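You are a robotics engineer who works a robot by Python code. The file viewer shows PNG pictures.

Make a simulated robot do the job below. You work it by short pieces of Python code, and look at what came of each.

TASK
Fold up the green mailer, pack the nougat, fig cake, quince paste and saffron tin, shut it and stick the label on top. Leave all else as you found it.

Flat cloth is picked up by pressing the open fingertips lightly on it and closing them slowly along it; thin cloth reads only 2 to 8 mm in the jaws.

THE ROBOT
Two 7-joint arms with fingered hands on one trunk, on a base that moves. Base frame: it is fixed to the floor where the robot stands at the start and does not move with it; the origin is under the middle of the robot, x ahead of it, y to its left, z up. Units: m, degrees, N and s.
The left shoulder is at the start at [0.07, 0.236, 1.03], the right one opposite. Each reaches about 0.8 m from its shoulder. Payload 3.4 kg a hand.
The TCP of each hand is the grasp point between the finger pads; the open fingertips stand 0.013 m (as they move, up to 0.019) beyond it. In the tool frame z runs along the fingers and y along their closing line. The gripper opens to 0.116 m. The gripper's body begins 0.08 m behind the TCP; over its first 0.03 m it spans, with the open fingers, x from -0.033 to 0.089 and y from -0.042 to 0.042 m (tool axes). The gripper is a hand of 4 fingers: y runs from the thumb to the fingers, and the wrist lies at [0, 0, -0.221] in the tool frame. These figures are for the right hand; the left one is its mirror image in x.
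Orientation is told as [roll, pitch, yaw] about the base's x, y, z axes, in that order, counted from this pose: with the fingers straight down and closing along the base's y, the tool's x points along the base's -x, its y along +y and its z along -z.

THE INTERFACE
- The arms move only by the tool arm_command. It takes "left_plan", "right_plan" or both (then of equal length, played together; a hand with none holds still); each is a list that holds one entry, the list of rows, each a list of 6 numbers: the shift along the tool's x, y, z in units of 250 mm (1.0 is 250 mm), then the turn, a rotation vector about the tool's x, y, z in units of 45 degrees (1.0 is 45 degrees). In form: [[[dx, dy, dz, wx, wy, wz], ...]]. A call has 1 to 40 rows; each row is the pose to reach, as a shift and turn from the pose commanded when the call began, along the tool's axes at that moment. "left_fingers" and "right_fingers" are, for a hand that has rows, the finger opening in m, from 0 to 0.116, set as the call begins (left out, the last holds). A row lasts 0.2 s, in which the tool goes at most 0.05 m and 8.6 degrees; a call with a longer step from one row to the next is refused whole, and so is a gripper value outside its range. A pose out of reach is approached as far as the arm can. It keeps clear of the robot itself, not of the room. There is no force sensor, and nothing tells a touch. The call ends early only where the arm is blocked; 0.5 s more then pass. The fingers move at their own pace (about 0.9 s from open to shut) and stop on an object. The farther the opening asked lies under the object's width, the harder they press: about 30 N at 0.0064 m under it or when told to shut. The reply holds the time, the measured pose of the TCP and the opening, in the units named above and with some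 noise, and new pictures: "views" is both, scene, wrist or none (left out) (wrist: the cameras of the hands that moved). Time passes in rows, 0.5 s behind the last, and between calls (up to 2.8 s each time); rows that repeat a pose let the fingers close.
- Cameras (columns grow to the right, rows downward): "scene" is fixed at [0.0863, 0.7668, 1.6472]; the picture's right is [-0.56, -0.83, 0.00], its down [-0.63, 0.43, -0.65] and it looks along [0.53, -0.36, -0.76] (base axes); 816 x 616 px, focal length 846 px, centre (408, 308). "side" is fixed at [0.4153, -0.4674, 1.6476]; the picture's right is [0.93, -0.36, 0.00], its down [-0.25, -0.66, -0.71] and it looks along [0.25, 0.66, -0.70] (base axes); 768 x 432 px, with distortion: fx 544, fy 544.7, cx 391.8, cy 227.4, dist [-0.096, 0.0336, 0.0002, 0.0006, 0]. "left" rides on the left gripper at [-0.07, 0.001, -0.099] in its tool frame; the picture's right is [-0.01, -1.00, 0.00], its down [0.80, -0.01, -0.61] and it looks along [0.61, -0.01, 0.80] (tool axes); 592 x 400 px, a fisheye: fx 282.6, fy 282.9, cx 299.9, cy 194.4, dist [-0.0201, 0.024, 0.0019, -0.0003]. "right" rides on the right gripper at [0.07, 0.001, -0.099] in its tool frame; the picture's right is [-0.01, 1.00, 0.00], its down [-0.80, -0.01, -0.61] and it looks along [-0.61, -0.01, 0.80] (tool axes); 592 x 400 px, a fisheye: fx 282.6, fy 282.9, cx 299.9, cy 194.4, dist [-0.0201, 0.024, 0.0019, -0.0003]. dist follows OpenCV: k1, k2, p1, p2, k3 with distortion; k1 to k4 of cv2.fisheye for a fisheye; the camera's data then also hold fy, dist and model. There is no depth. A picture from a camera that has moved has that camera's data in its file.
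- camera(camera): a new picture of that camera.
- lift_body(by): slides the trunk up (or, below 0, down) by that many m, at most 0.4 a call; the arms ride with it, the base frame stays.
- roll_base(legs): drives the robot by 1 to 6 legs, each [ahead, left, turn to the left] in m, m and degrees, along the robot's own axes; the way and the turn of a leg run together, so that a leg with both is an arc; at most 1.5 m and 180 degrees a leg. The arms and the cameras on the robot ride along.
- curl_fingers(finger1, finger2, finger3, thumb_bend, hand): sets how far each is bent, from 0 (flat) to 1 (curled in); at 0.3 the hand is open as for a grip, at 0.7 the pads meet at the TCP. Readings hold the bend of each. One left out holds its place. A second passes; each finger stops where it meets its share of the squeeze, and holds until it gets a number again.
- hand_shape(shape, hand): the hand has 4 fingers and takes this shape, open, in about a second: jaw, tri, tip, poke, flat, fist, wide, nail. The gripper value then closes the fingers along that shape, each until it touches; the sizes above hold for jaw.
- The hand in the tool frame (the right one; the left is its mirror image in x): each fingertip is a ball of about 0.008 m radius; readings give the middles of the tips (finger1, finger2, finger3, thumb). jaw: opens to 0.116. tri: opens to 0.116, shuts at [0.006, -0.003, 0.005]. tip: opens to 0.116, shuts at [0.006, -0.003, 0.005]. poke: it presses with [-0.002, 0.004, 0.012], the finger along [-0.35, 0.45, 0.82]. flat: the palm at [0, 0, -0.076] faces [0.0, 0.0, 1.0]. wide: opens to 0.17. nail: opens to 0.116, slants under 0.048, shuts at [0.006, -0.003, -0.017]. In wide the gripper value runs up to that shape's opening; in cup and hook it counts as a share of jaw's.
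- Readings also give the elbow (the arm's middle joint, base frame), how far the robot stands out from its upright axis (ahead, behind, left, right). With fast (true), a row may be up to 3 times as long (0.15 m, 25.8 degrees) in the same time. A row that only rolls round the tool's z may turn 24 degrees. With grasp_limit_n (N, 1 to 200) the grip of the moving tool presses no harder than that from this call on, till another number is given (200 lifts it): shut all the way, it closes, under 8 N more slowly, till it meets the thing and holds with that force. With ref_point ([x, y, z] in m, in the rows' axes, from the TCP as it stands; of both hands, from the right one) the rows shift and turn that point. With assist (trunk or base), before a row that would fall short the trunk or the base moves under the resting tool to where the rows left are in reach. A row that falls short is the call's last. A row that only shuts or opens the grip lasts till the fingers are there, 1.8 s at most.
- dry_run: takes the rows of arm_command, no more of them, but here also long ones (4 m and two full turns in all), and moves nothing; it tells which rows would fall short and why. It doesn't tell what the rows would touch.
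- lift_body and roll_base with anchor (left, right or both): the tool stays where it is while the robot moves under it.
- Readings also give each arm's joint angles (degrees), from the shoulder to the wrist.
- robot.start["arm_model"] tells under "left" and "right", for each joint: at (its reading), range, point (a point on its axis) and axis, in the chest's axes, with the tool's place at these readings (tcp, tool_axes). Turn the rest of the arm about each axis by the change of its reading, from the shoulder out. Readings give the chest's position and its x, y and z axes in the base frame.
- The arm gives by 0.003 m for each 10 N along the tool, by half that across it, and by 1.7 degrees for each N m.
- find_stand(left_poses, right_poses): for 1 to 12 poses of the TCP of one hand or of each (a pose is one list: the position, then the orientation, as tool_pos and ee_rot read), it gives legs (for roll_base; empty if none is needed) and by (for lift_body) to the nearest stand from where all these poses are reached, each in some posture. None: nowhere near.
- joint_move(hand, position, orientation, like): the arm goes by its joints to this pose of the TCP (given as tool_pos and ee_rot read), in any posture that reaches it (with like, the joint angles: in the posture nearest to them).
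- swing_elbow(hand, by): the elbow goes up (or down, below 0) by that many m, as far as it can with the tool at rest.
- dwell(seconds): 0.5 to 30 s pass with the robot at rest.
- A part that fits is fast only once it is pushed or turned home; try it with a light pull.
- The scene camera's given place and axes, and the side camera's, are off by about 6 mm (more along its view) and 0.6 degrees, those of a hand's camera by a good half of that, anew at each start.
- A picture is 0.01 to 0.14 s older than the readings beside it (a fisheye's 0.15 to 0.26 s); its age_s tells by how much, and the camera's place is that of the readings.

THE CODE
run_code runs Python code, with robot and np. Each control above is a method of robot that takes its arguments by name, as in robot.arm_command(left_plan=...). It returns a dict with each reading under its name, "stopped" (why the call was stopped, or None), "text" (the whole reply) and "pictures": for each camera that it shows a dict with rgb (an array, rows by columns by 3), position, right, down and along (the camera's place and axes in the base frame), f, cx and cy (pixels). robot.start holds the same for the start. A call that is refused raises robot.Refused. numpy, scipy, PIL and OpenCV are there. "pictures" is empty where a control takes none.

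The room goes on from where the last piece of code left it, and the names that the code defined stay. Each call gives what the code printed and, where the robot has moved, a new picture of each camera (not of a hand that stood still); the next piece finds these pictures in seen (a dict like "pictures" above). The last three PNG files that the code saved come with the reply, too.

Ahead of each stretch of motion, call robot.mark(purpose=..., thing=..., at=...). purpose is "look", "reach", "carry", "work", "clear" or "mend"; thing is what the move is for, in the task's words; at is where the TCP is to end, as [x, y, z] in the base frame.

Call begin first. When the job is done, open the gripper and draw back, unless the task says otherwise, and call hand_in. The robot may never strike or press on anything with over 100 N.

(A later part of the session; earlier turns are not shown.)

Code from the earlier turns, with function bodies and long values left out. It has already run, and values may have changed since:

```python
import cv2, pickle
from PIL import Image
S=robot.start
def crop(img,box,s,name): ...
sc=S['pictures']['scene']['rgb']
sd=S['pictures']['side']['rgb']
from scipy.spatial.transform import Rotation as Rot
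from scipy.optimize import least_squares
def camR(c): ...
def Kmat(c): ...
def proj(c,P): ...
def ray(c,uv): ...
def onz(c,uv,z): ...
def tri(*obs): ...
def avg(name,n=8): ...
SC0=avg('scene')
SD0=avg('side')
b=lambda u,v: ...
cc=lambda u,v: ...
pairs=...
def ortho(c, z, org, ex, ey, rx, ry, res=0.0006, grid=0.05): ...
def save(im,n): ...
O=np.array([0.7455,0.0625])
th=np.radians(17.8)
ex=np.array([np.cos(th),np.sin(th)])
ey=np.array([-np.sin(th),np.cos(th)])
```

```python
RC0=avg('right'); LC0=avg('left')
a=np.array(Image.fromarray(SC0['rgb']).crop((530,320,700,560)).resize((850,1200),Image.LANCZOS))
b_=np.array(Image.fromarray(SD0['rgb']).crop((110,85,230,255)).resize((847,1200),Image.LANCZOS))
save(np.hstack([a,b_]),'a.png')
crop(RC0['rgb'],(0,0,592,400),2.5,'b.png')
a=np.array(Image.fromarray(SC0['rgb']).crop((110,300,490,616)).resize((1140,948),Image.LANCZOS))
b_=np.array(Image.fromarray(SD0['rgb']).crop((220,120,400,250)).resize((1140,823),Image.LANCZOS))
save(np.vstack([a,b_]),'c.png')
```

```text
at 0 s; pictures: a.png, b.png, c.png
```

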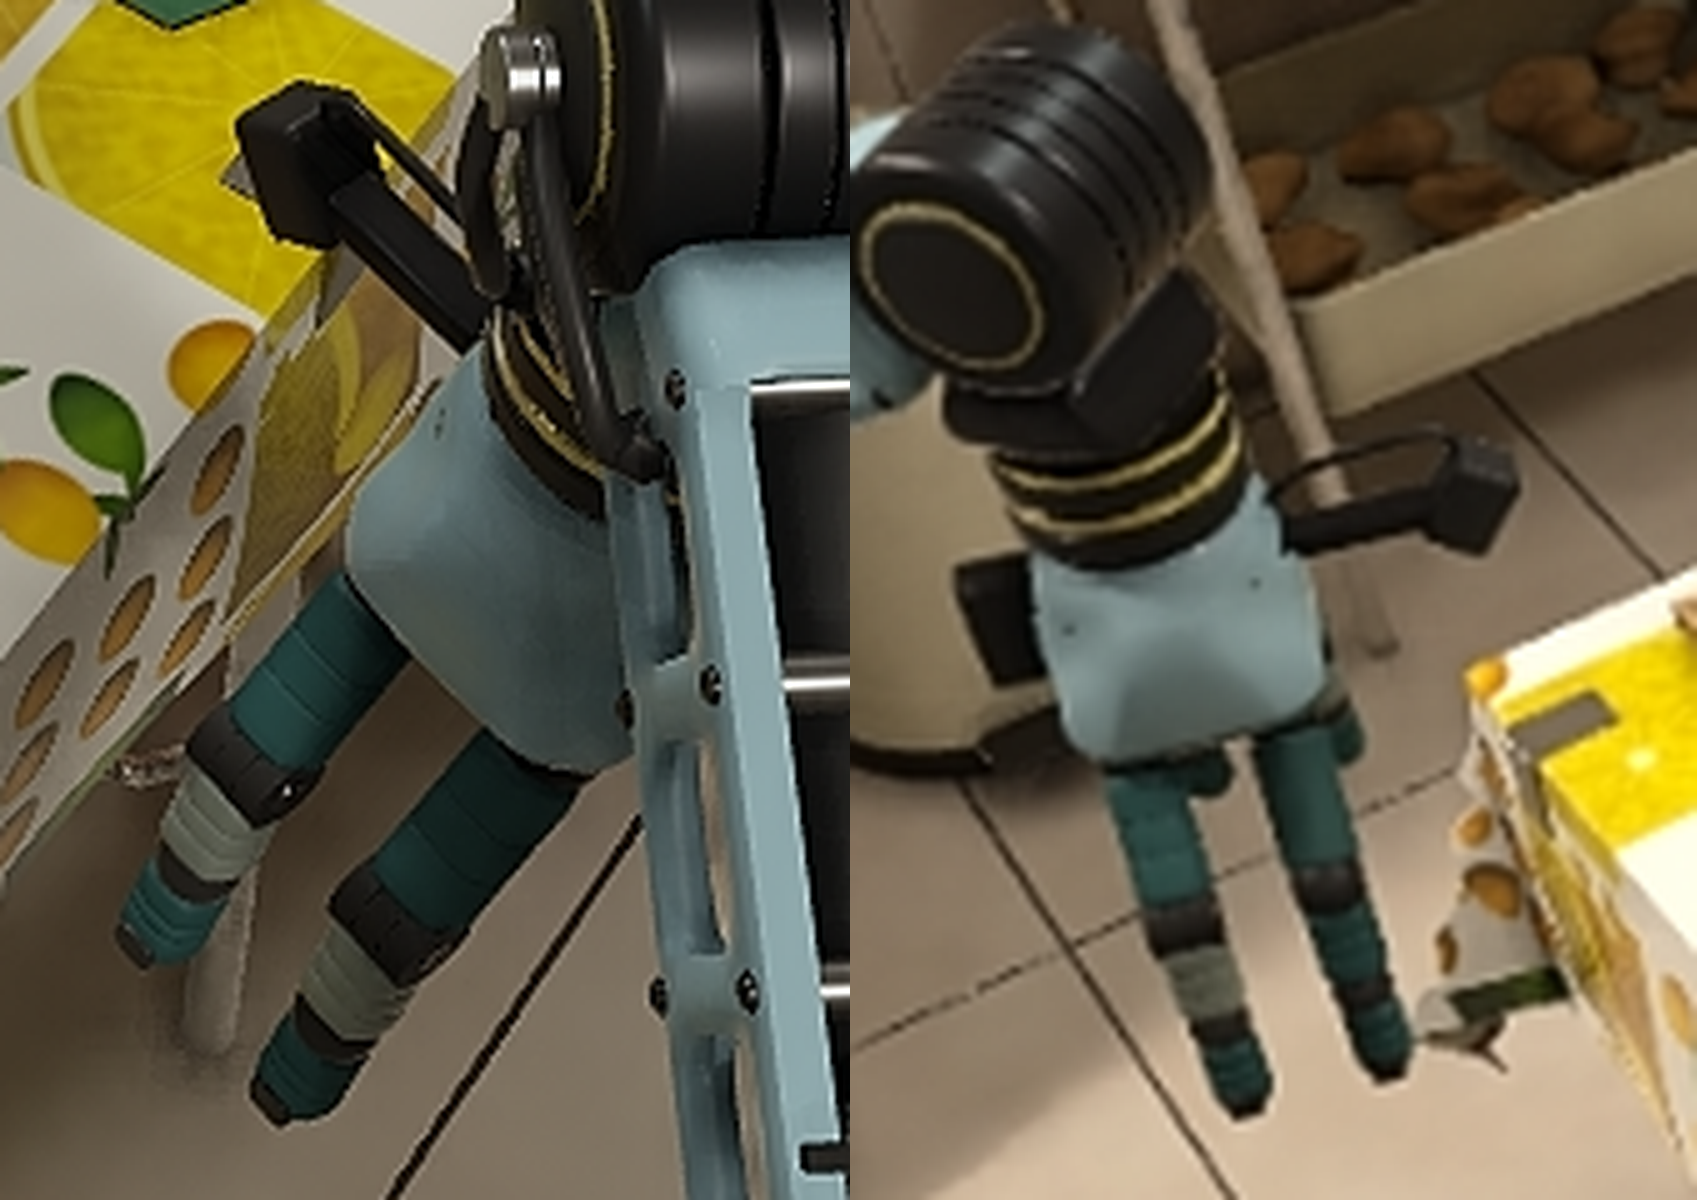

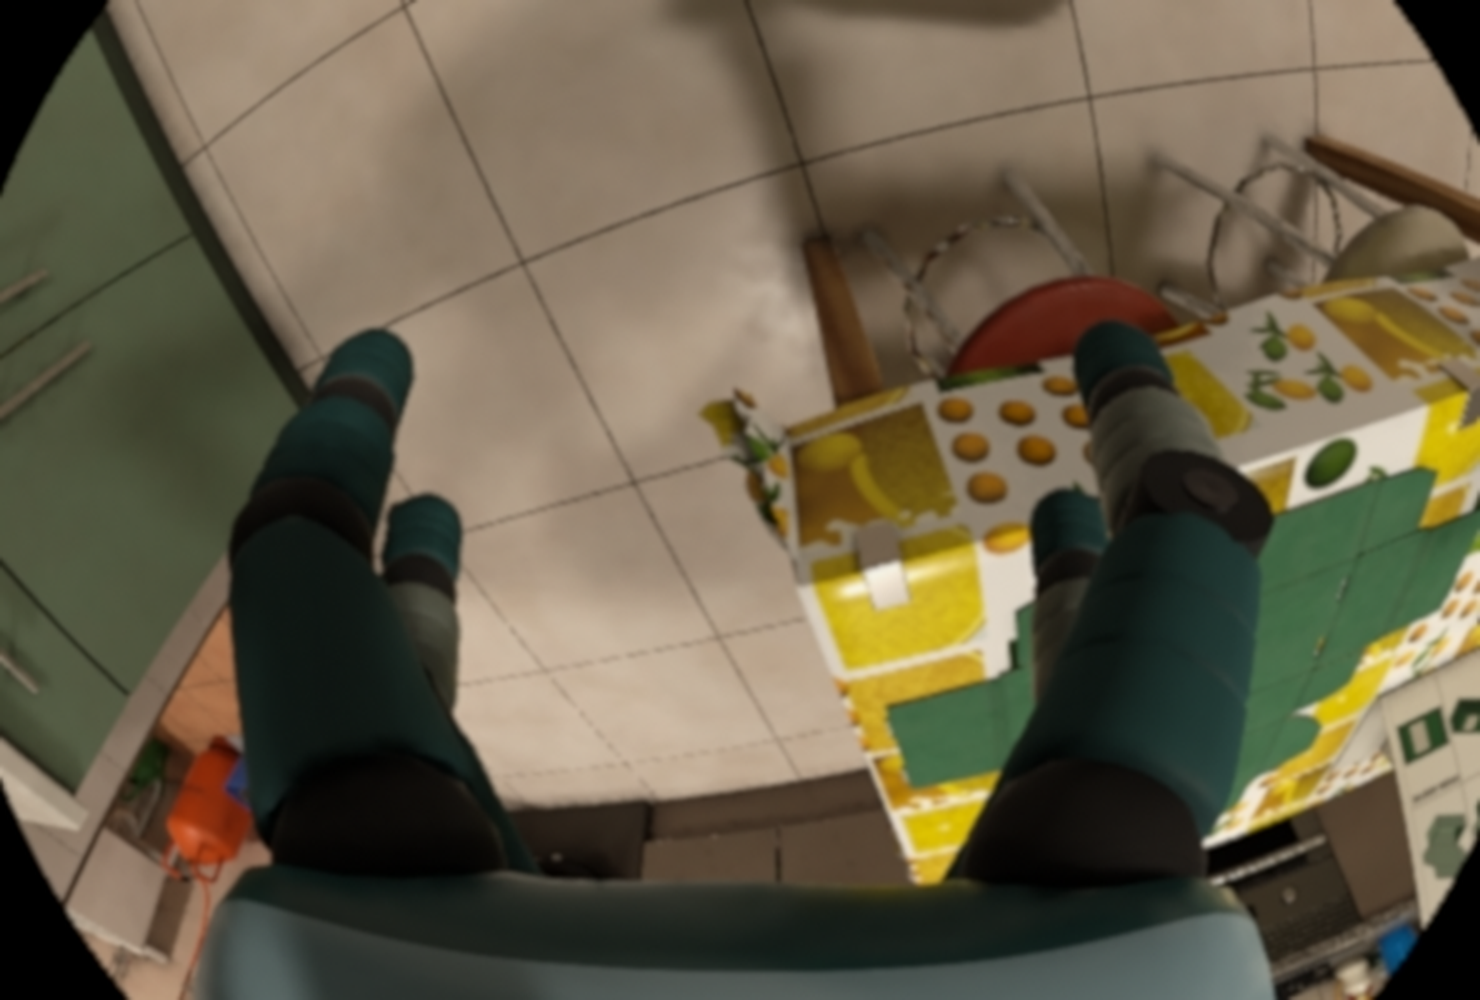

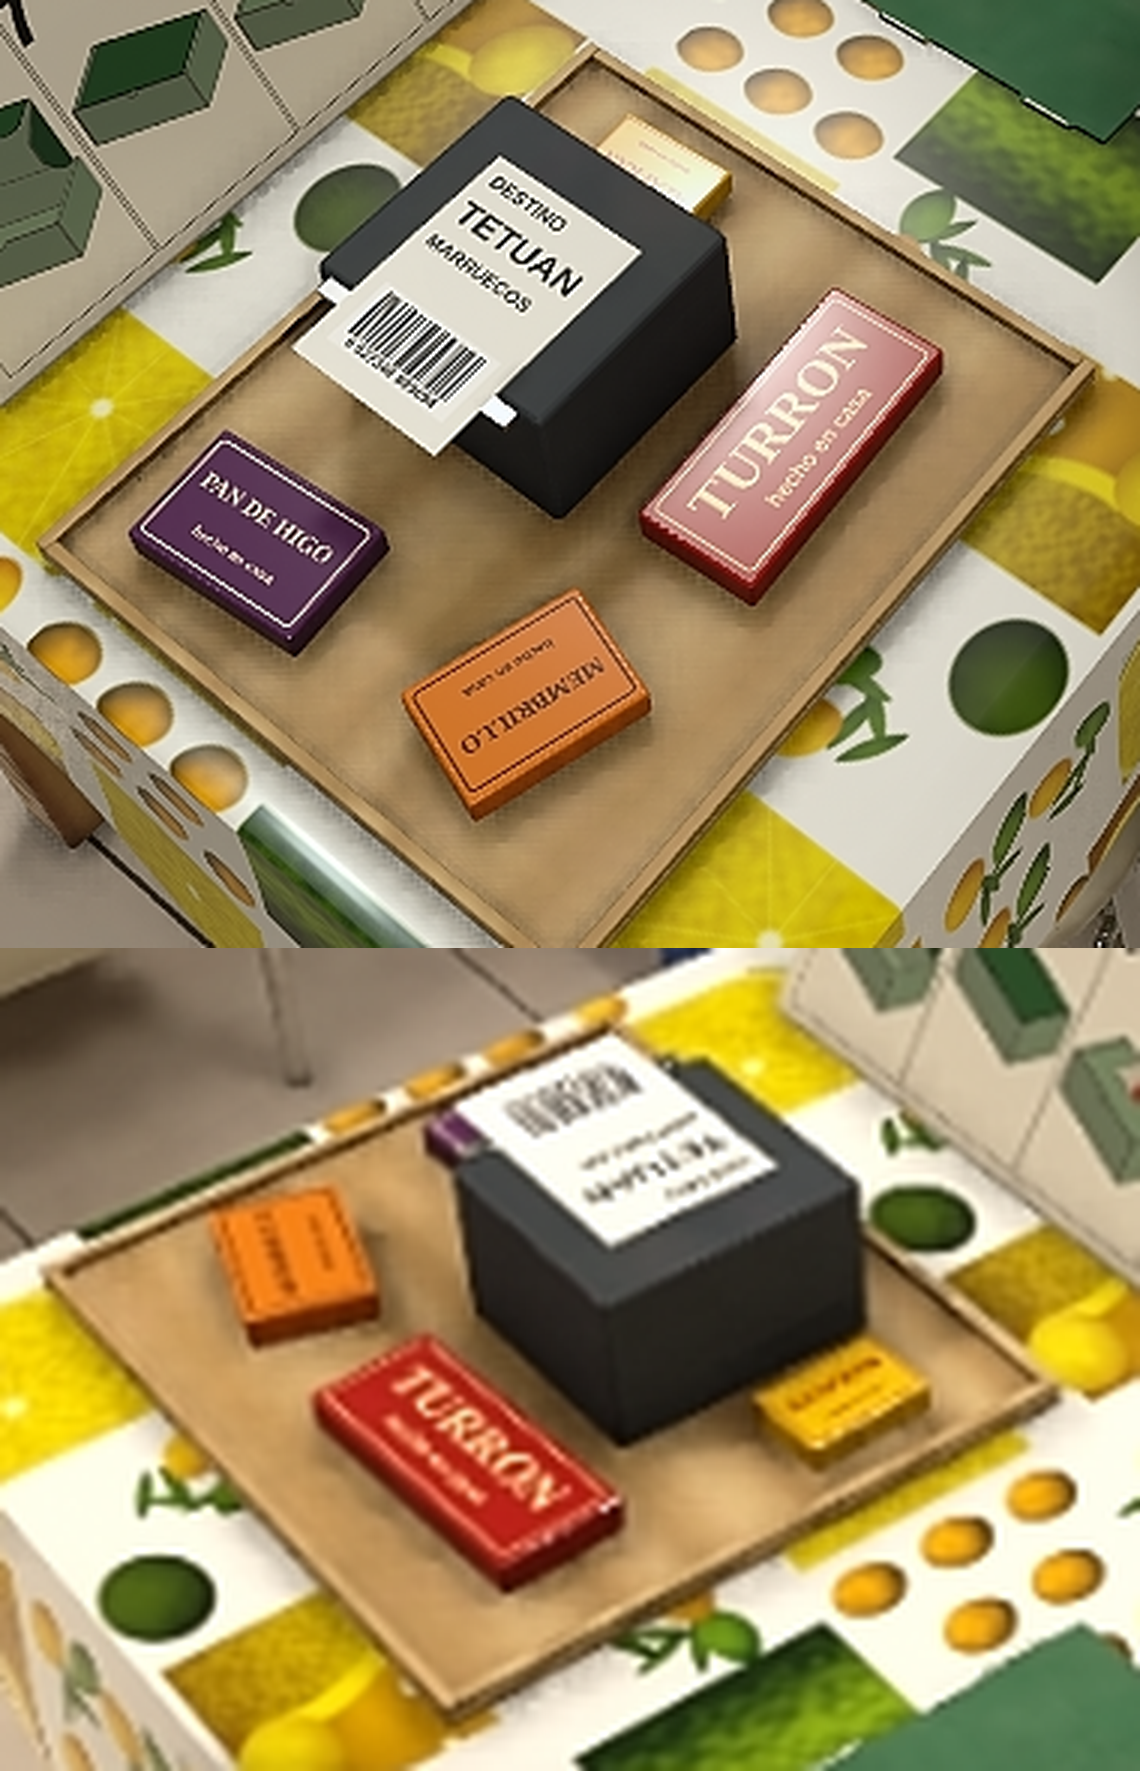

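```python
def T2(P):
    P=np.array(P,float); d=P[...,:2]-O; return np.concatenate([np.stack([d@ex,d@ey],-1),P[...,2:]],-1)
r=lambda u,v:(u/2.5-0.3,v/2.5-0.3)
for n,uv,z in [('legR',r(820,238),0),('stool1a',r(868,232),0),('stool1b',r(1012,175),0),('stool2a',r(1155,158),0),('stool2b',r(1270,143),0),('legL',r(1310,145),0),('seat1',r(1085,277),0.45),('seat2',r(1410,206),0.45),('cloth',r(1150,335),0.6),('clothb',r(850,402),0.6)]:
    print(n,T2(onz(RC0,uv,z)))
print('robot',T2([0,0,0]))
im=ortho(LC0,0.2,(0,0),(1,0),(0,1),(-0.5,0.5),(-0.5,0.5),0.002,0.1)
im2=ortho(RC0,0.0,O,ex,ey,(-0.7,0.3),(-0.5,0.8),0.002,0.1)
save(np.hstack([im,im2]),'a.png')
# table height from right hand camera + fixed cameras
for n,(pr,ps,pd) in {'innerRfront':(r(888,706),b(1322,205),None),'innerRback':(r(908,787),b(1059,98),cc(1238,971))}.items():
    obs=[(RC0,pr),(SC0,ps)]+([(SD0,pd)] if pd else [])
    print(n,*tri(*obs))
AM=S['arm_model']
def fk(side,q,full=False):
    m=AM[side]; R=np.eye(3); t=np.zeros(3); pts=[]
    for i in range(7):
        a=np.array(m['axis'][i]); a=a/np.linalg.norm(a); p=np.array(m['point'][i])
        pts.append(R@p+t)
        Ri=Rot.from_rotvec(a*np.radians(q[i]-m['at'][i])).as_matrix()
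        t=R@(p-Ri@p)+t; R=R@Ri
    A=np.array(m['tool_axes']).T
    out=(R@np.array(m['tcp'])+t, R@A)
    return out+(np.array(pts),) if full else out
print(fk('left',S['left_joint angles'],True))
p=np.array(AM['left']['point']); print(np.linalg.norm(p[3]-p[1]),np.linalg.norm(p[5]-p[3]))
```

```text
legR [-0.1596 -0.2451  0.    ]
stool1a [-0.1481 -0.1712  0.    ]
stool1b [-0.183   0.0733  0.    ]
stool2a [-0.1649  0.3304  0.    ]
stool2b [-0.1591  0.576   0.    ]
legL [-0.1452  0.6726  0.    ]
seat1 [-0.2033 -0.005   0.45  ]
seat2 [-0.209   0.4477  0.45  ]
cloth [-0.2159 -0.012   0.6   ]
clothb [-0.2248 -0.2577  0.6   ]
robot [-0.7289  0.1684  0.    ]
innerRfront [ 0.7619 -0.2318  0.7721] [0.0076 0.0076]
innerRback [ 0.9001 -0.189   0.7692] [0.0102 0.0067 0.0078]
(array([ 0.2848,  0.39  , -0.096 ]), array([[-1.    , -0.0008,  0.0005],
       [-0.0008,  1.    , -0.0005],
       [-0.0005, -0.0006, -1.    ]]), array([[ 0.0685,  0.1689,  0.0002],
       [ 0.0685,  0.2358,  0.0003],
       [ 0.0525,  0.3159, -0.0073],
       [ 0.0393,  0.509 , -0.0111],
       [ 0.1258,  0.4881,  0.0373],
       [ 0.2847,  0.3901,  0.1254],
       [ 0.2847,  0.3901,  0.0704]]))
0.2749818357637464 0.3049090684122071
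at 0 s; pictures: a.png
```

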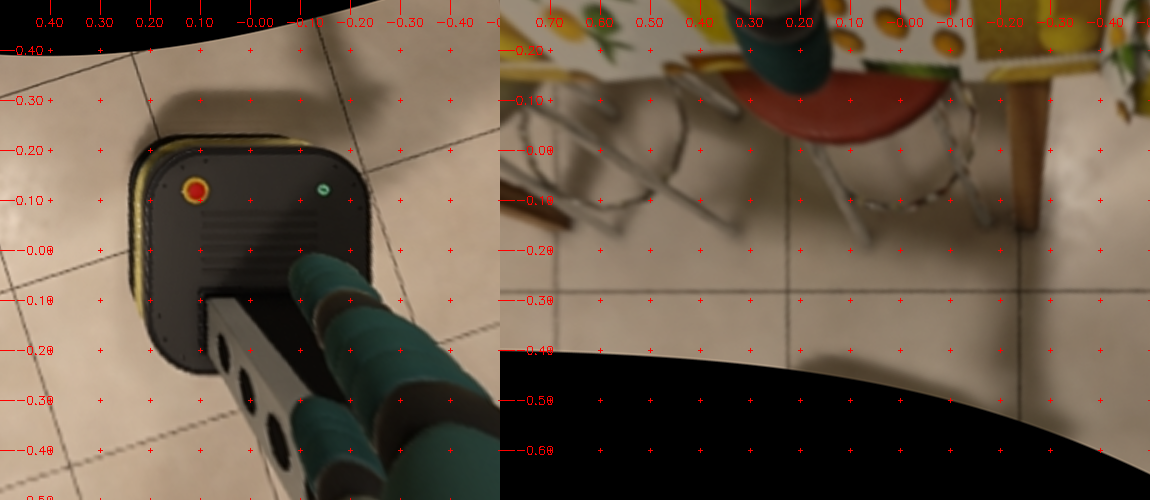

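```python
def adj(c,x):
    c=dict(c); R=Rot.from_rotvec(x[3:6]).as_matrix()
    c['position']=c['position']+x[:3]
    for k in('right','down','along'): c[k]=R@c[k]
    return c
res=0.001; rx=(-0.21,0.5); ry=(-0.31,0.75); Z0=0.776
A=ortho(SC0,Z0,O,ex,ey,rx,ry,res,0); B=ortho(SD0,Z0,O,ex,ey,rx,ry,res,0)
def green(im):
    h=cv2.cvtColor(im,cv2.COLOR_RGB2HSV); return ((h[...,0]>55)&(h[...,0]<80)&(h[...,1]>50))
g=lambda im:(im[...,2].astype(np.float32)/255)**1.0
gA,gB=g(A),g(B)
mk=cv2.dilate(cv2.morphologyEx(green(A).astype(np.uint8),cv2.MORPH_OPEN,np.ones((25,25))),np.ones((13,13)))
def px2w(r,c,z=Z0): 
    u=rx[1]-r*res; v=ry[1]-c*res; return np.r_[O+u*ex+v*ey,z]
M=[]
h=18
for r0 in range(40,A.shape[0]-30,18):
  for c0 in range(40,A.shape[1]-30,18):
    u=rx[1]-r0*res; v=ry[1]-c0*res
    if v>0.11 and u>0.17: continue
    if v>0.3 and u>-0.19: continue
    if mk[r0-h:r0+h,c0-h:c0+h].any(): continue
    t=gA[r0-h:r0+h,c0-h:c0+h]; s=gB[r0-h-10:r0+h+10,c0-h-10:c0+h+10]
    if s.shape!=(56,56) or (B[r0-h-10:r0+h+10,c0-h-10:c0+h+10].sum(2)==0).any(): continue
    ev=cv2.cornerMinEigenVal(cv2.GaussianBlur(t,(0,0),1.5),25)[h,h]
    if ev<4e-4: continue
    m=cv2.matchTemplate(s,t,cv2.TM_CCOEFF_NORMED); _,mx,_,(x,y)=cv2.minMaxLoc(m)
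    if mx<0.93 or not(0<x<20 and 0<y<20): continue
    dx=0.5*(m[y,x-1]-m[y,x+1])/(m[y,x-1]-2*m[y,x]+m[y,x+1]); dy=0.5*(m[y-1,x]-m[y+1,x])/(m[y-1,x]-2*m[y,x]+m[y+1,x])
    M.append((proj(SC0,px2w(r0,c0))[0],proj(SD0,px2w(r0+y+dy-10,c0+x+dx-10))[0]))
print(len(M))
def f(x):
    a=adj(SC0,x[:6]); b2=adj(SD0,x[6:12]); z=x[12]
    e=np.concatenate([(onz(a,p,z)-onz(b2,q,z))[:2] for p,q in M])/0.0005
    return np.r_[e,x[:3]/0.005,x[3:6]/0.007,x[6:9]/0.005,x[9:12]/0.007]
sol=least_squares(f,np.r_[np.zeros(12),Z0],loss='soft_l1'); print(sol.x,np.std(sol.fun[:-12])*0.5)
XS,XD,ZT=sol.x[:6],sol.x[6:12],sol.x[12]
a,b2=adj(SC0,XS),adj(SD0,XD)
for k,(u,v) in pairs.items(): P,e=tri((a,u),(b2,v)); print(k,T2(P)-[0,0,ZT],e)
A=ortho(a,ZT+0.002,O,ex,ey,(-0.22,0.42),(-0.34,0.34),0.0005,0); B=ortho(b2,ZT+0.002,O,ex,ey,(-0.22,0.42),(-0.34,0.34),0.0005,0)
save(np.dstack([A[...,0],B[...,0],B[...,0]]),'a.png')
print(robot.camera(camera='right').keys())
```

```text
119
[-0.0005 -0.0007  0.0009  0.0105 -0.0011  0.0022  0.0005  0.0007 -0.0009 -0.0034  0.0031 -0.0046  0.7614] 0.18052583066509273
BL [0.0848 0.1168 0.0022] [0.0003 0.0003]
FL [-0.07    0.116   0.0014] [0.0001 0.0001]
BR [ 0.0842 -0.1138  0.0026] [0.0001 0.0001]
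FR [-0.0707 -0.114   0.0028] [0.0001 0.0001]
lidL [0.1672 0.1085 0.0009] [0. 0.]
lidR [ 0.1666 -0.1063  0.0023] [0.0001 0.0001]
innerLfront [-0.0616  0.2862  0.0012] [0.0003 0.0003]
innerLback [0.0777 0.2866 0.0019] [0. 0.]
innerRback [ 0.077  -0.2851  0.0021] [0.0004 0.0004]
wingL [0.2809 0.1803 0.0026] [0.0003 0.0003]
wingR [ 0.2806 -0.179   0.0011] [0.0007 0.0007]
dict_keys(['stopped', 'text', 'taken', 'pictures'])
at 0 s; pictures: a.png
```

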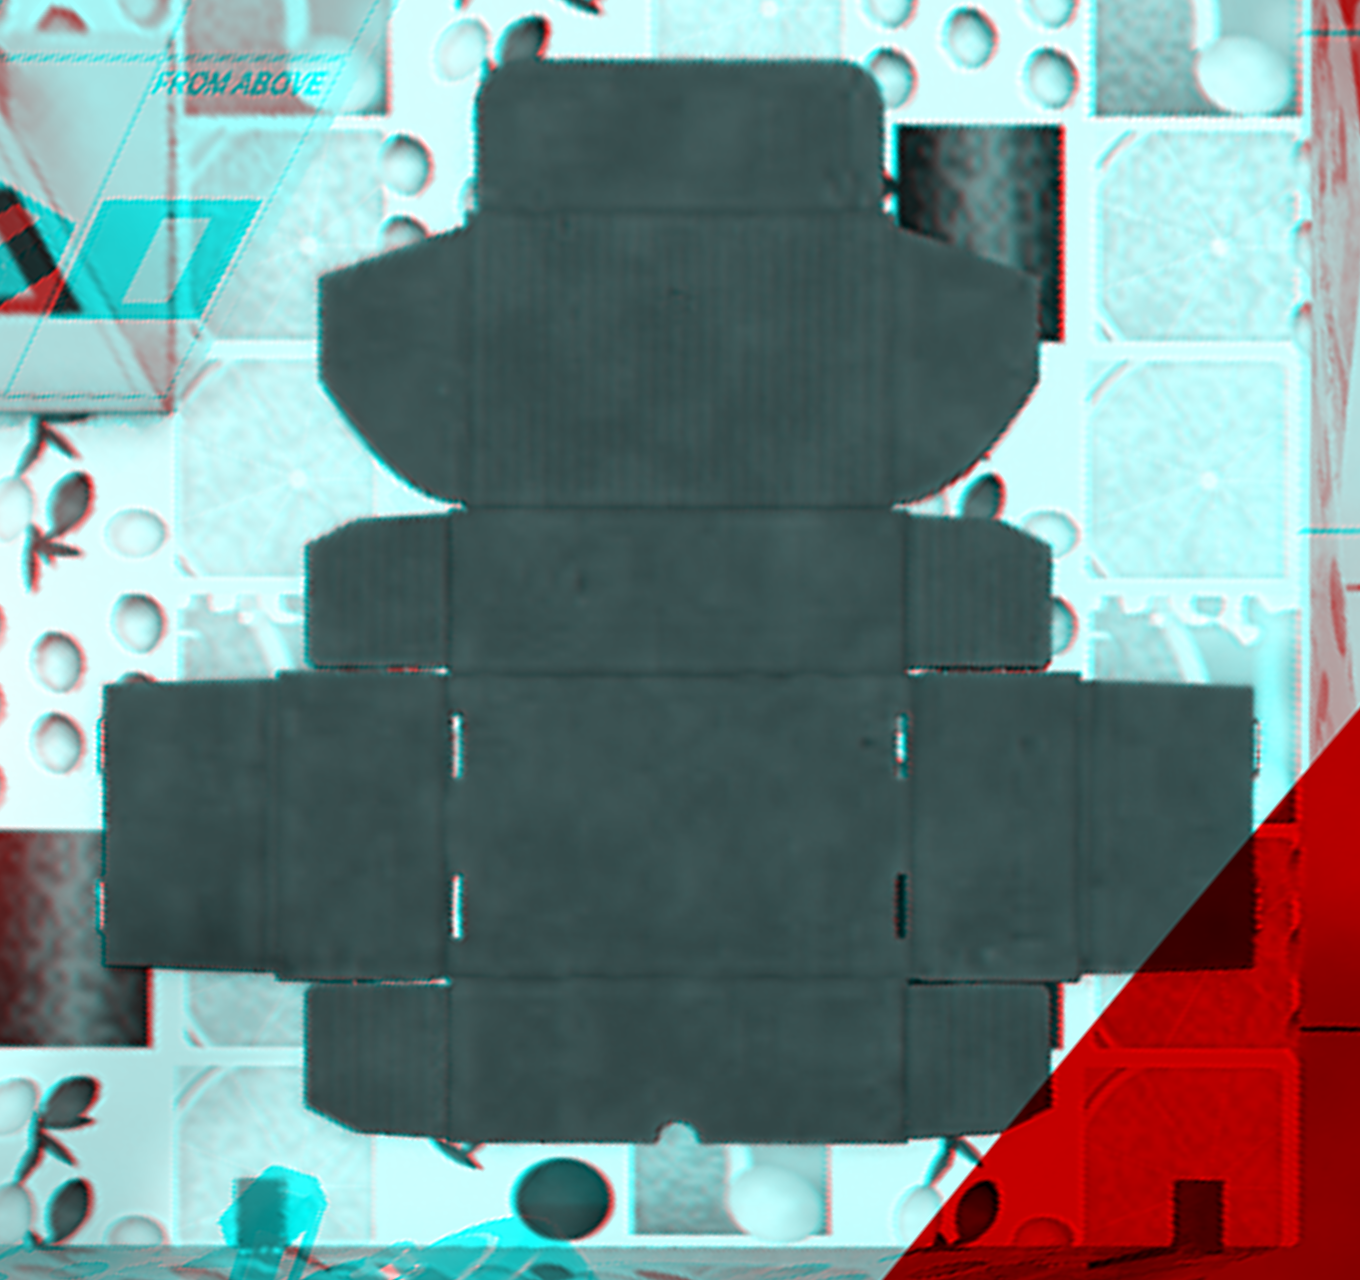

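```python
R0=np.diag([-1.,1,-1])
def rpy2R(a): return Rot.from_euler('xyz',a,degrees=True).as_matrix()@R0
def R2rpy(R): return Rot.from_matrix(R@R0).as_euler('xyz',degrees=True)
Rr=rpy2R(S['right_ee_rot']); pr=np.array(S['right_tool_pos'])
ct=dict(RC0); ct['position']=Rr.T@(RC0['position']-pr)
for k in('right','down','along'): ct[k]=Rr.T@RC0[k]
print(ct['position'],ct['right'],ct['down'],ct['along'])
def onx(c,uv,x): d=ray(c,uv); return c['position']+d*(x-c['position'][0])/d[0]
for n,uv in [('tip',(372,368)),('dip',(352,408)),('pip',(303,525)),('mcp',(388,835)),('tip+',(1118,360)),('dip+',(1130,392)),('pip+',(1200,505)),('mcp+',(1088,835)),('pipedge',(232,545)),('pipedge',(372,535)),('mcpedge',(272,850)),('mcpedge',(505,850))]:
    print(n,onx(ct,r(*uv),0.019))
print(proj(ct,S['right_fingertips'])*2.5)
def Rax(z,x=None,y=None):
    z=np.array(z,float); z/=np.linalg.norm(z)
    if x is not None:
        x=np.array(x,float); x-=z*(x@z); x/=np.linalg.norm(x); y=np.cross(z,x)
    else:
        y=np.array(y,float); y-=z*(y@z); y/=np.linalg.norm(y); x=np.cross(y,z)
    return np.c_[x,y,z]
def RV(ax,deg): ax=np.array(ax,float); return Rot.from_rotvec(ax/np.linalg.norm(ax)*np.radians(deg)).as_matrix()
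def ik(side,p,R,q0,wq=0.0005,qref=None):
    lo,hi=np.array(AM[side]['range']).T
    q0=np.clip(q0,lo+.1,hi-.1); qr=(lo+hi)/2 if qref is None else qref
    def f(q):
        pp,RR,pts=fk(side,q,True)
        return np.r_[(pp-p)*1000,Rot.from_matrix(RR@R.T).as_rotvec()*200,(q-q0)*0.003,((q-qr)/(hi-lo)*2)**3*0.5]
    s=least_squares(f,q0,bounds=(lo,hi),max_nfev=60); q=s.x
    return q,np.linalg.norm(s.fun[:6]),np.min(np.minimum(q-lo,hi-q)),fk(side,q,True)[2][3]
B=np.array([-0.10,-0.16,0])
sl=lambda d,a:np.array([d[0]*np.cos(np.radians(a)),d[1]*np.cos(np.radians(a)),-np.sin(np.radians(a))])
seqR=[]
for t in (0,30,60,90,125):
    Q=RV([0,-1,0],t); seqR.append(('back%d'%t,B+[0.075,0,0]+Q@[0.165,-0.13,0],Q@Rax([0,1,0],x=[1,0,0])))
seqR+= [('front0',B+[-0.14,-0.07,0],Rax(sl((.6,.8),25),x=[-.8,.6,0])),('front90',B+[-0.075,-0.07,0.06],Rax([0.3,0.5,-0.8],x=[0,1,0])),
 ('ears',B+[0,-0.15,0.045],Rax(sl((0,1),25),x=[0,0,1])),('side0',B+[0,-0.26,0],Rax(sl((0,1),20),x=[-1,0,0])),('roll',B+[0,-0.11,0.05],Rax([0,0,-1],x=[-1,0,0]))]
seqL=[('press0',np.array([0.03,0.05,0.01]),RV([0,-1,0],25)@Rax([0,0,-1],x=[1,0,0])),('press1',B+[0.03,0.05,0.01],RV([0,-1,0],25)@Rax([0,0,-1],x=[1,0,0])),('press2',B+[0.03,0.05,0.01],Rax([0,0,-1],x=[1,0,0])),
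 ('ears',np.array([-0.1,0.1,0.045]),Rax(sl((0,-1),25),x=[0,0,-1])),('side0',np.array([-0.1,0.21,0.0]),Rax(sl((0,-1),20),x=[1,0,0]))]
for st in [(-0.50,-0.12,1.12),(-0.54,-0.12,1.05)]:
  print(st); ch=np.array([st[0],st[1],st[2]-0.765])
  for side,seq in(('right',seqR),('left',seqL)):
    q=np.array(S['right_joint angles'])
    for n,p,R in seq:
        q,e,m,el=ik(side,p-ch,R,q); print(side,n,q.round(0),'err %.1f marg %.0f'%(e,m),(el+ch).round(2))
```

```text
[ 0.0701  0.0009 -0.0982] [-0.0092  1.      0.    ] [-0.7952 -0.0074 -0.6063] [-0.6063 -0.0057  0.7952]
tip [ 0.019 -0.068  0.005]
dip [ 0.019  -0.0649 -0.0091]
pip [ 0.019  -0.0577 -0.0387]
mcp [ 0.019  -0.0292 -0.0777]
tip+ [0.019  0.0663 0.0055]
dip+ [ 0.019   0.063  -0.0062]
pip+ [ 0.019   0.06   -0.0359]
mcp+ [ 0.019   0.0275 -0.0776]
pipedge [ 0.019 -0.068 -0.043]
pipedge [ 0.019  -0.0458 -0.0403]
mcpedge [ 0.019  -0.0401 -0.0814]
mcpedge [ 0.019  -0.0187 -0.0775]
[[1115.9878  361.0246]
 [1070.1555  523.5296]
 [ 433.8079  527.6712]
 [ 379.4372  367.4209]]
(-0.5, -0.12, 1.12)
right back0 [ -66.  147.   11.   84.   59.   51. -146.] err 169.2 marg 0 [-0.21 -0.5   0.42]
right back30 [ -66.  147.   12.   80.   57.   63. -171.] err 113.9 marg 0 [-0.21 -0.5   0.42]
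right back60 [ -66.  135.   30.   79.   27.   65. -172.] err 86.4 marg 0 [-0.24 -0.54  0.41]
right back90 [ -66.  104.   51.  108.  -14.   48. -172.] err 103.9 marg 0 [-0.34 -0.62  0.38]
right back125 [   4.    2.   27.  112.  -83.  115. -172.] err 71.7 marg 0 [-0.39 -0.38  0.08]
right front0 [ -51.   66.  -17.  135. -164.   -2. -172.] err 9.6 marg 0 [-0.51 -0.6   0.26]
right front90 [  -3.   59.  -25.  144. -127.   64. -130.] err 9.4 marg 0 [-0.41 -0.58  0.2 ]
right ears [   0.   24.    9.   97.  -90.   99. -172.] err 0.7 marg 0 [-0.4  -0.47  0.11]
right side0 [ -66.  125.   -0.   88. -153.  -65. -154.] err 41.8 marg 0 [-0.27 -0.58  0.39]
right roll [ -60.  147.   40.  128. -102.   50. -172.] err 46.1 marg 0 [-0.21 -0.49  0.45]
left press0 [-66. 147.  35. 108.  63. -35.  -1.] err 20.9 marg 0 [-0.2   0.25  0.43]
left press1 [-66. 147.  45. 127.  55. -41.  16.] err 92.2 marg 0 [-0.2   0.25  0.43]
left press2 [-66. 147.  47. 118.  93. -40. -12.] err 97.3 marg 0 [-0.2   0.25  0.44]
left ears [-66. 104.  29. 105. 164. -48. -26.] err 33.0 marg 0 [-0.35  0.38  0.37]
left side0 [  12.   51.  -16.   60.  123.  -97. -112.] err 0.0 marg 18 [-0.37  0.32  0.19]
(-0.54, -0.12, 1.05)
right back0 [ -66.  147.   15.   77.   57.   55. -138.] err 151.9 marg 0 [-0.25 -0.5   0.36]
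right back30 [ -66.  147.   17.   71.   55.   66. -162.] err 102.3 marg 0 [-0.25 -0.5   0.36]
right back60 [ -66.  144.   25.   65.   41.   76. -172.] err 62.1 marg 0 [-0.25 -0.51  0.35]
right back90 [ -66.  112.   56.   96.   -5.   56. -172.] err 85.5 marg 0 [-0.35 -0.6   0.32]
right back125 [  16.    2.   27.  107.  -83.  115. -172.] err 39.2 marg 0 [-0.37 -0.38  0.03]
right front0 [  94.   98. -147.  144. -143.   -3. -172.] err 25.4 marg 0 [-0.49 -0.63  0.26]
right front90 [  83.   75.  -95.  144. -108.   49. -113.] err 0.2 marg 0 [-0.38 -0.61  0.27]
right ears [  17.   56.  -21.   96.  -59.   76. -170.] err 0.0 marg 2 [-0.4  -0.58  0.14]
right side0 [ -66.  133.   -0.   78. -147.  -78. -148.] err 16.2 marg 0 [-0.29 -0.56  0.34]
right roll [ -33.  147.    5.  130. -164.   -3. -124.] err 119.7 marg 0 [-0.32 -0.5   0.46]
left press0 [-66. 147.  46. 100.  79. -45. -19.] err 3.0 marg 0 [-0.24  0.25  0.37]
left press1 [-66. 147.  55. 122.  67. -49.   6.] err 68.2 marg 0 [-0.24  0.24  0.37]
left press2 [-66. 147.  57. 111. 101. -50. -19.] err 81.8 marg 0 [-0.24  0.24  0.37]
left ears [-66. 107.  39. 100. 164. -56. -17.] err 21.4 marg 0 [-0.37  0.37  0.3 ]
left side0 [ -66.  101.   34.   87.  164.  -68. -117.] err 51.1 marg 0 [-0.4   0.38  0.29]
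at 0 s; pictures: none, as the robot has not moved
```

```python
for side in('left','right'):
    m=AM[side]; R=np.eye(3); axs=[]
    for i in range(7):
        a=np.array(m['axis'][i]); axs.append(R@a); R=R@RV(a,-m['at'][i])
    print(side,np.array(axs).round(2).tolist()); print(fk(side,np.zeros(7),True))
```

```text
left [[0.0, -1.0, -0.0], [1.0, 0.0, 0.0], [-0.0, -0.0, 1.0], [0.0, -1.0, -0.0], [-0.0, -0.0, 1.0], [0.0, -1.0, -0.0], [-0.0, -0.0, 1.0]]
(array([ 0.0695,  0.236 , -0.7982]), array([[-0.0001,  1.    ,  0.0012],
       [ 1.    ,  0.0001,  0.0004],
       [ 0.0004,  0.0012, -1.    ]]), array([[ 0.0685,  0.1689,  0.0002],
       [ 0.0684,  0.2358,  0.0003],
       [ 0.0686,  0.2358, -0.0818],
       [ 0.0974,  0.2359, -0.2732],
       [ 0.0689,  0.2359, -0.3704],
       [ 0.0692,  0.2359, -0.5768],
       [ 0.0693,  0.2359, -0.6318]]))
right [[0.0, -1.0, -0.0], [-1.0, -0.0, -0.0], [0.0, 0.0, -1.0], [-0.0, -1.0, -0.0], [0.0, 0.0, -1.0], [0.0, -1.0, -0.0], [0.0, 0.0, -1.0]]
(array([ 0.0695, -0.236 , -0.7983]), array([[-0.    ,  1.    ,  0.0013],
       [ 1.    ,  0.    ,  0.0004],
       [ 0.0004,  0.0013, -1.    ]]), array([[ 0.0685, -0.1695,  0.0001],
       [ 0.0685, -0.2364,  0.0001],
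       [ 0.0686, -0.2363, -0.082 ],
       [ 0.0976, -0.2363, -0.2733],
       [ 0.069 , -0.2362, -0.3705],
       [ 0.0693, -0.2361, -0.5769],
       [ 0.0694, -0.2361, -0.6319]]))
at 0 s; pictures: none, as the robot has not moved
```

```python
LO,HI=np.array(AM['left']['range']).T
RT0=np.array([[0,1,0],[1,0,0],[0,0,-1.]])
EO=np.array([0.029,0,-0.2733]); FO=np.array([-0.0283,0,-0.3036]); WL=0.2214
_q4=np.linspace(12,150,600); _d=np.array([np.linalg.norm(EO+RV([0,-1,0],a)@FO) for a in _q4])
PSI=np.arange(-180,180,3.0)
def wrap(a): return (a+180)%360-180
def ikall(side,p,R):
    """p,R in chest frame. returns array rows: psi,branch,q1..q7,margin,elbow xyz ; psi 0 = elbow down, + = outward"""
    s=1 if side=='left' else -1
    Sh=np.array([0.0685,0.236*s,0]); W=p-R[:,2]*WL; d=np.linalg.norm(W-Sh)
    if d>_d[0] or d<_d[-1]: return np.zeros((0,13)),d
    q4=np.interp(-d,-_d,_q4); R4=RV([0,-1,0],q4); w0=(EO+R4@FO)/d
    e0=EO-w0*(EO@w0); e0/=np.linalg.norm(e0); F0=np.c_[w0,e0,np.cross(w0,e0)]
    w=(W-Sh)/d; dn=np.array([-0.3,0,-1.]); dn-=w*(dn@w); dn/=np.linalg.norm(dn); ot=np.cross(w,dn)*s
    e=np.cos(np.radians(PSI))[:,None]*dn+np.sin(np.radians(PSI))[:,None]*ot
    F=np.stack([np.tile(w,(len(PSI),1)),e,np.cross(w,e)],-1); RU=F@F0.T
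    a=Rot.from_matrix(RU).as_euler('YXZ',degrees=True)
    b2=Rot.from_matrix(np.transpose(RU@R4,(0,2,1))@R@RT0.T).as_euler('ZYZ',degrees=True)
    el=Sh+RU@EO; out=[]
    for i in(0,1):
        A=a if i==0 else wrap(np.c_[a[:,0]+180,180-a[:,1],a[:,2]+180])
        for j in(0,1):
            Bq=b2 if j==0 else wrap(np.c_[b2[:,0]+180,-b2[:,1],b2[:,2]+180])
            q=np.c_[-A[:,0],s*A[:,1],s*A[:,2],np.full(len(PSI),q4),s*Bq[:,0],-Bq[:,1],s*Bq[:,2]]
            mg=np.min(np.minimum(q-LO,HI-q),1)
            out.append(np.c_[PSI,np.full(len(PSI),2*i+j),q,mg,el])
    return np.vstack(out),d
def rng(v):
    if len(v)==0: return '-'
    v=np.sort(v); sp=np.split(v,np.where(np.diff(v)>3.1)[0]+1); return ' '.join('%d..%d'%(x[0],x[-1]) for x in sp)
def show(side,n,p,R):
    o,d=ikall(side,p,R); o=o[o[:,9]>2]
    print(side[0],n,'d=%.2f'%d,' | '.join('b%d: %s'%(k,rng(o[o[:,1]==k,0])) for k in range(4) if (o[:,1]==k).any()), ('best',o[np.argmax(o[:,9])][:10].round(0).astype(int).tolist()) if len(o) else '')
    return o
for side in('left','right'):
    q=np.array(S[side+'_joint angles']); p,R=fk(side,q); o,d=ikall(side,p,R); print(o[np.argmin(np.abs(o[:,2:9]-q).sum(1))].round(1),q)
for st in [(-0.52,-0.12,1.10)]:
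  print(st); ch=np.array([st[0],st[1],st[2]-0.765])
  for side,seq in(('right',seqR),('left',seqL)):
    for n,p,R in seq:
        show(side,n,p-ch,R); show(side,n+' flip',p-ch,R@np.diag([-1,-1,1.]))
```

```text
[  63.     0.   -69.5   77.3   98.6  130.8  106.2 -114.3  121.4   -3.5    0.     0.5   -0. ] [ -64.7   77.5   94.2  130.8  105.8 -115.2  121.7]
[114.    2.  -13.  126.8  22.  108.9 125.6 -83.5 -61.6  20.2   0.1  -0.4   0.2] [-13.  127.3  21.6 109.  126.  -83.1 -61.7]
(-0.52, -0.12, 1.1)
r back0 d=0.70  
r back0 flip d=0.70  
r back30 d=0.64  
r back30 flip d=0.64  
r back60 d=0.57 b0: -24..72 111..138 | b1: -24..87 ('best', [51, 0, 55, 30, -44, 37, 142, -93, 20, 22])
r back60 flip d=0.57 b0: -24..72 | b1: -24..138 ('best', [90, 1, 69, 35, -89, 37, -1, 89, 10, 26])
r back90 d=0.48 b0: -12..72 111..126 | b1: -12..27 75..126 ('best', [42, 0, 27, 40, -19, 78, 133, -84, 6, 31])
r back90 flip d=0.48 b0: -12..27 111..126 | b1: -12..126 ('best', [93, 1, 70, 60, -93, 78, 1, 72, -23, 43])
r back125 d=0.42 b0: -6..75 114..114 | b1: -6..114 | b2: 138..156 | b3: 138..156 ('best', [81, 1, 23, 70, -47, 99, -15, 67, 125, 45])
r back125 flip d=0.42 b0: -6..75 114..114 | b1: -6..114 | b2: 138..156 | b3: 138..156 ('best', [69, 1, 8, 63, -26, 99, -26, 70, -46, 45])
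r front0 d=0.26 b0: -12..108 | b1: -12..72 78..108 | b2: 93..93 | b3: 93..93 ('best', [-9, 0, -52, -16, 13, 138, 66, -73, -88, 6])
r front0 flip d=0.26 b0: -12..108 | b1: -12..72 78..108 | b2: 93..93 | b3: 93..93 ('best', [-9, 0, -52, -16, 13, 138, 66, -73, 92, 6])
r front90 d=0.23  
r front90 flip d=0.23  
r ears d=0.43 b0: -144..-129 3..99 | b1: -144..-129 9..27 87..117 | b2: 147..153 | b3: 147..153 ('best', [60, 0, 10, 55, -22, 95, 120, -73, 3, 42])
r ears flip d=0.43 b0: -144..-129 9..27 87..99 | b1: -144..-129 3..117 | b2: 147..153 | b3: 147..153 ('best', [72, 1, 19, 63, -37, 95, -49, 66, -2, 49])
r side0 d=0.51 b0: -147..-141 15..96 | b1: -147..-141 15..129 ('best', [108, 1, 64, 66, -106, 66, -9, 78, 51, 37])
r side0 flip d=0.51 b0: -147..-141 15..96 | b1: -147..-141 15..129 ('best', [108, 1, 64, 66, -106, 66, -9, 78, -129, 37])
r roll d=0.37 b0: 57..138 | b1: 57..138 | b2: 126..126 | b3: 126..126 ('best', [96, 0, 85, 47, -96, 113, 83, -82, -23, 31])
r roll flip d=0.37 b0: 57..138 | b1: 57..138 | b2: 126..126 | b3: 126..126 ('best', [96, 1, 85, 47, -96, 113, -97, 82, -23, 31])
l press0 d=0.41 b0: -18..138 | b1: -18..-18 33..126 ('best', [84, 0, 66, 44, -82, 101, 49, -71, -29, 43])
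l press0 flip d=0.41 b0: -18..126 | b1: -18..-18 33..138 ('best', [99, 1, 82, 44, -103, 101, -123, 62, -22, 41])
l press1 d=0.39 b0: -6..165 | b1: -6..6 54..72 111..165 ('best', [102, 0, 81, 20, -104, 108, 51, -78, 6, 36])
l press1 flip d=0.39 b0: -6..72 111..165 | b1: -6..6 54..165 ('best', [105, 1, 84, 20, -106, 108, -128, 76, 7, 36])
l press2 d=0.46 b0: 39..159 | b1: 39..159 ('best', [105, 0, 86, 16, -103, 88, 86, -76, -17, 39])
l press2 flip d=0.46 b0: 39..159 | b1: 39..159 ('best', [105, 1, 86, 16, -103, 88, -94, 76, -17, 39])
l ears d=0.44 b0: -147..-132 6..99 | b1: -147..-132 84..117 | b2: 144..159 | b3: 144..159 ('best', [63, 0, 10, 59, -22, 92, 124, -75, -1, 40])
l ears flip d=0.44 b0: -147..-132 84..99 | b1: -147..-132 6..117 | b2: 144..159 | b3: 144..159 ('best', [93, 1, 55, 73, -83, 92, -27, 62, -17, 52])
l side0 d=0.53 b0: -147..-144 21..99 | b1: -147..-144 21..132 ('best', [114, 1, 69, 64, -114, 59, -4, 84, 48, 31])
l side0 flip d=0.53 b0: -147..-144 21..99 | b1: -147..-144 21..132 ('best', [114, 1, 69, 64, -114, 59, -4, 84, -132, 31])
at 0 s; pictures: none, as the robot has not moved
```

```python
B=np.array([-0.11,-0.175,0])
def back_pose(t,B=B):
    Q=RV([0,-1,0],t); k=np.clip(t/80,0,1)
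    yaw=35*(1-k); dep=np.interp(t,[0,8,25,200],[0.155,0.155,0.125,0.125])
    z=Q@np.array([np.sin(np.radians(yaw)),np.cos(np.radians(yaw)),-np.tan(np.radians(20*(1-k)))])
    return B+[0.075,0,0]+Q@[0.165,-dep,0.015],Rax(z,y=Q@[0,0,-1])
def front_pose(t,B=B):
    Q=RV([0,1,0],t); k=np.clip(t/90,0,1); a=np.radians(35)
    z=Q@np.array([np.sin(a),np.cos(a),-np.tan(np.radians(10*(1-k)))])
    return B+[-0.075,0,0]+Q@[-0.068,-0.09,0.02],Rax(z,y=Q@[0,0,1])
print(back_pose(0)[1],front_pose(0)[1])
seqR=[('back%d'%t,*back_pose(t)) for t in(0,20,40,60,90,125)]+[('front%d'%t,*front_pose(t)) for t in(0,30,60,90,115)]
seqR+=[('ears',B+[0,-0.15,0.045],Rax(sl((0,1),25),x=[0,0,1])),('side0',B+[0,-0.23,0],Rax(sl((0,1),20),x=[-1,0,0])),('side90',B+[0,-0.12,0.13],Rax(sl((0,1),50),x=[-1,0,0])),('roll',B+[0,-0.11,0.05],Rax([0,0,-1],x=[-1,0,0]))]
seqL=[('press0',np.array([0.03,0.05,0.01]),RV([0,-1,0],25)@Rax([0,0,-1],x=[1,0,0])),('press1',B+[0.03,0.05,0.01],RV([0,-1,0],25)@Rax([0,0,-1],x=[1,0,0])),('press2',B+[0.03,0.05,0.01],Rax([0,-.2,-1],x=[1,0,0]))]
for st in [(-0.50,-0.12,1.13),(-0.53,-0.12,1.10)]:
  print(st); ch=np.array([st[0],st[1],st[2]-0.765])
  for side,seq in(('right',seqR),('left',seqL)):
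    for n,p,R in seq: show(side,n,p-ch,R)
```

```text
[[ 0.8192 -0.1962  0.539 ]
 [-0.5736 -0.2802  0.7698]
 [-0.     -0.9397 -0.342 ]] [[-0.8192  0.0996  0.5649]
 [ 0.5736  0.1422  0.8067]
 [-0.      0.9848 -0.1736]]
(-0.5, -0.12, 1.13)
r back0 d=0.54 b0: -144..81 108..138 | b1: -144..-108 -63..138 ('best', [39, 0, 31, 30, -24, 54, 111, -54, 91, 52])
r back20 d=0.54 b0: -144..69 99..138 | b1: -144..-117 -78..138 ('best', [42, 1, 31, 32, -26, 56, -50, 59, -118, 54])
r back40 d=0.53 b0: -144..-135 -63..63 99..135 | b1: -63..105 ('best', [27, 0, 28, 26, -11, 58, 123, -75, 46, 40])
r back60 d=0.52 b0: -27..66 105..132 | b1: -27..72 114..132 ('best', [36, 0, 27, 33, -17, 65, 132, -82, 27, 32])
r back90 d=0.46 b0: -6..75 114..120 | b1: -6..21 69..120 ('best', [42, 0, 14, 41, -11, 86, 132, -84, 3, 31])
r back125 d=0.41 b0: 0..81 | b1: 0..114 ('best', [69, 1, -8, 61, -16, 102, -29, 72, 129, 42])
r front0 d=0.32 b0: -3..75 105..129 | b1: -3..129 | b2: 108..114 | b3: 108..114 ('best', [108, 1, -41, 78, -36, 124, 38, 37, -14, 20])
r front30 d=0.27 b0: -6..63 | b1: -6..63 117..117 | b2: 105..114 | b3: 105..144 ('best', [0, 0, -44, -14, 25, 137, 75, -90, -61, 7])
r front60 d=0.27 b0: -12..87 | b1: -12..36 60..87 | b2: 96..105 120..156 | b3: 96..156 ('best', [-6, 0, -25, -10, 24, 137, 64, -107, -20, 7])
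r front90 d=0.33 b0: 3..105 | b1: 3..84 | b2: 111..114 135..150 | b3: 111..150 ('best', [27, 0, -13, 27, 6, 123, 83, -93, 20, 21])
r front115 d=0.41 b0: 15..111 | b1: 15..102 ('best', [72, 0, 25, 60, -45, 102, 120, -72, 29, 42])
r ears d=0.43 b0: -144..-129 6..102 | b1: -144..-129 78..117 ('best', [63, 0, 1, 57, -18, 96, 122, -72, -3, 42])
r side0 d=0.50 b0: 12..99 | b1: -144..-135 12..132 ('best', [108, 1, 55, 68, -100, 71, -11, 74, 48, 41])
r side90 d=0.34 b0: 21..102 | b1: 21..102 | b2: 99..126 | b3: 99..144 ('best', [48, 0, 12, 50, -9, 120, 91, -90, -52, 24])
r roll d=0.34 b0: 51..135 | b1: 51..135 | b2: 126..129 | b3: 126..129 ('best', [84, 0, 65, 52, -80, 119, 72, -89, -23, 25])
l press0 d=0.40 b0: -18..135 | b1: -18..-18 39..111 ('best', [75, 0, 51, 44, -71, 103, 40, -74, -31, 41])
l press1 d=0.39 b0: -9..168 | b1: -9..9 60..66 99..168 ('best', [102, 0, 78, 16, -107, 108, 46, -79, 12, 36])
l press2 d=0.43 b0: -6..153 | b1: 18..153 ('best', [96, 0, 76, 23, -98, 97, 78, -67, -15, 46])
(-0.53, -0.12, 1.1)
r back0 d=0.55 b0: -144..81 111..138 | b1: -144..-105 -63..138 ('best', [27, 0, 37, 24, -16, 48, 99, -60, 94, 46])
r back20 d=0.55 b0: -144..69 102..138 | b1: -144..-114 -75..138 ('best', [30, 1, 36, 26, -18, 50, -62, 64, -112, 48])
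r back40 d=0.54 b0: -144..-120 -78..63 99..135 | b1: -138..-120 -78..120 ('best', [27, 0, 36, 26, -14, 52, 123, -76, 47, 39])
r back60 d=0.53 b0: -33..66 102..132 | b1: -33..81 129..132 ('best', [33, 0, 35, 31, -18, 59, 130, -84, 30, 31])
r back90 d=0.47 b0: -9..72 111..123 | b1: -9..30 75..123 ('best', [42, 0, 23, 42, -16, 81, 134, -84, 6, 30])
r back125 d=0.42 b0: -3..78 | b1: -3..114 | b2: 138..159 | b3: 138..159 ('best', [78, 1, 11, 69, -35, 100, -18, 69, 126, 44])
r front0 d=0.30 b0: -6..75 105..117 | b1: -6..117 | b2: 111..111 | b3: 111..111 ('best', [9, 0, -49, -7, 21, 129, 94, -75, -97, 15])
r front30 d=0.25 b0: -12..72 114..117 | b1: -12..72 114..117 | b2: 102..120 | b3: 96..162 ('best', [-9, 0, -34, -18, 27, 140, 70, -98, -54, 4])
r front60 d=0.27 b0: -9..90 | b1: -9..-3 84..90 | b2: 93..108 120..153 | b3: 93..153 ('best', [0, 0, -19, -1, 20, 136, 68, -105, -9, 8])
r front90 d=0.34 b0: 6..105 | b1: 6..90 | b2: 108..111 135..150 | b3: 111..150 ('best', [33, 0, -4, 34, 2, 120, 89, -90, 26, 24])
r front115 d=0.42 b0: 18..111 | b1: 18..108 | b2: 144..144 | b3: 138..144 ('best', [72, 0, 35, 59, -50, 98, 123, -74, 32, 41])
r ears d=0.44 b0: -147..-132 6..99 | b1: -147..-132 84..117 | b2: 144..156 | b3: 144..156 ('best', [63, 0, 11, 58, -23, 94, 124, -73, 0, 40])
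r side0 d=0.51 b0: -147..-138 12..96 | b1: -147..-138 12..129 ('best', [108, 1, 65, 67, -107, 70, -9, 75, 52, 40])
r side90 d=0.36 b0: 24..108 | b1: 24..108 | b2: 99..123 | b3: 99..144 ('best', [57, 0, 28, 58, -23, 114, 99, -85, -51, 30])
r roll d=0.36 b0: 57..135 | b1: 57..135 | b2: 123..129 | b3: 123..129 ('best', [93, 0, 82, 50, -93, 114, 82, -84, -25, 30])
l press0 d=0.42 b0: -18..138 | b1: -18..-18 33..132 ('best', [87, 0, 70, 43, -86, 98, 52, -69, -29, 46])
l press1 d=0.40 b0: -3..168 | b1: -3..6 54..72 111..168 ('best', [108, 0, 86, 16, -108, 106, 55, -75, 9, 38])
l press2 d=0.44 b0: 12..156 | b1: 15..156 ('best', [96, 0, 79, 22, -95, 92, 83, -70, -20, 45])
at 0 s; pictures: none, as the robot has not moved
```

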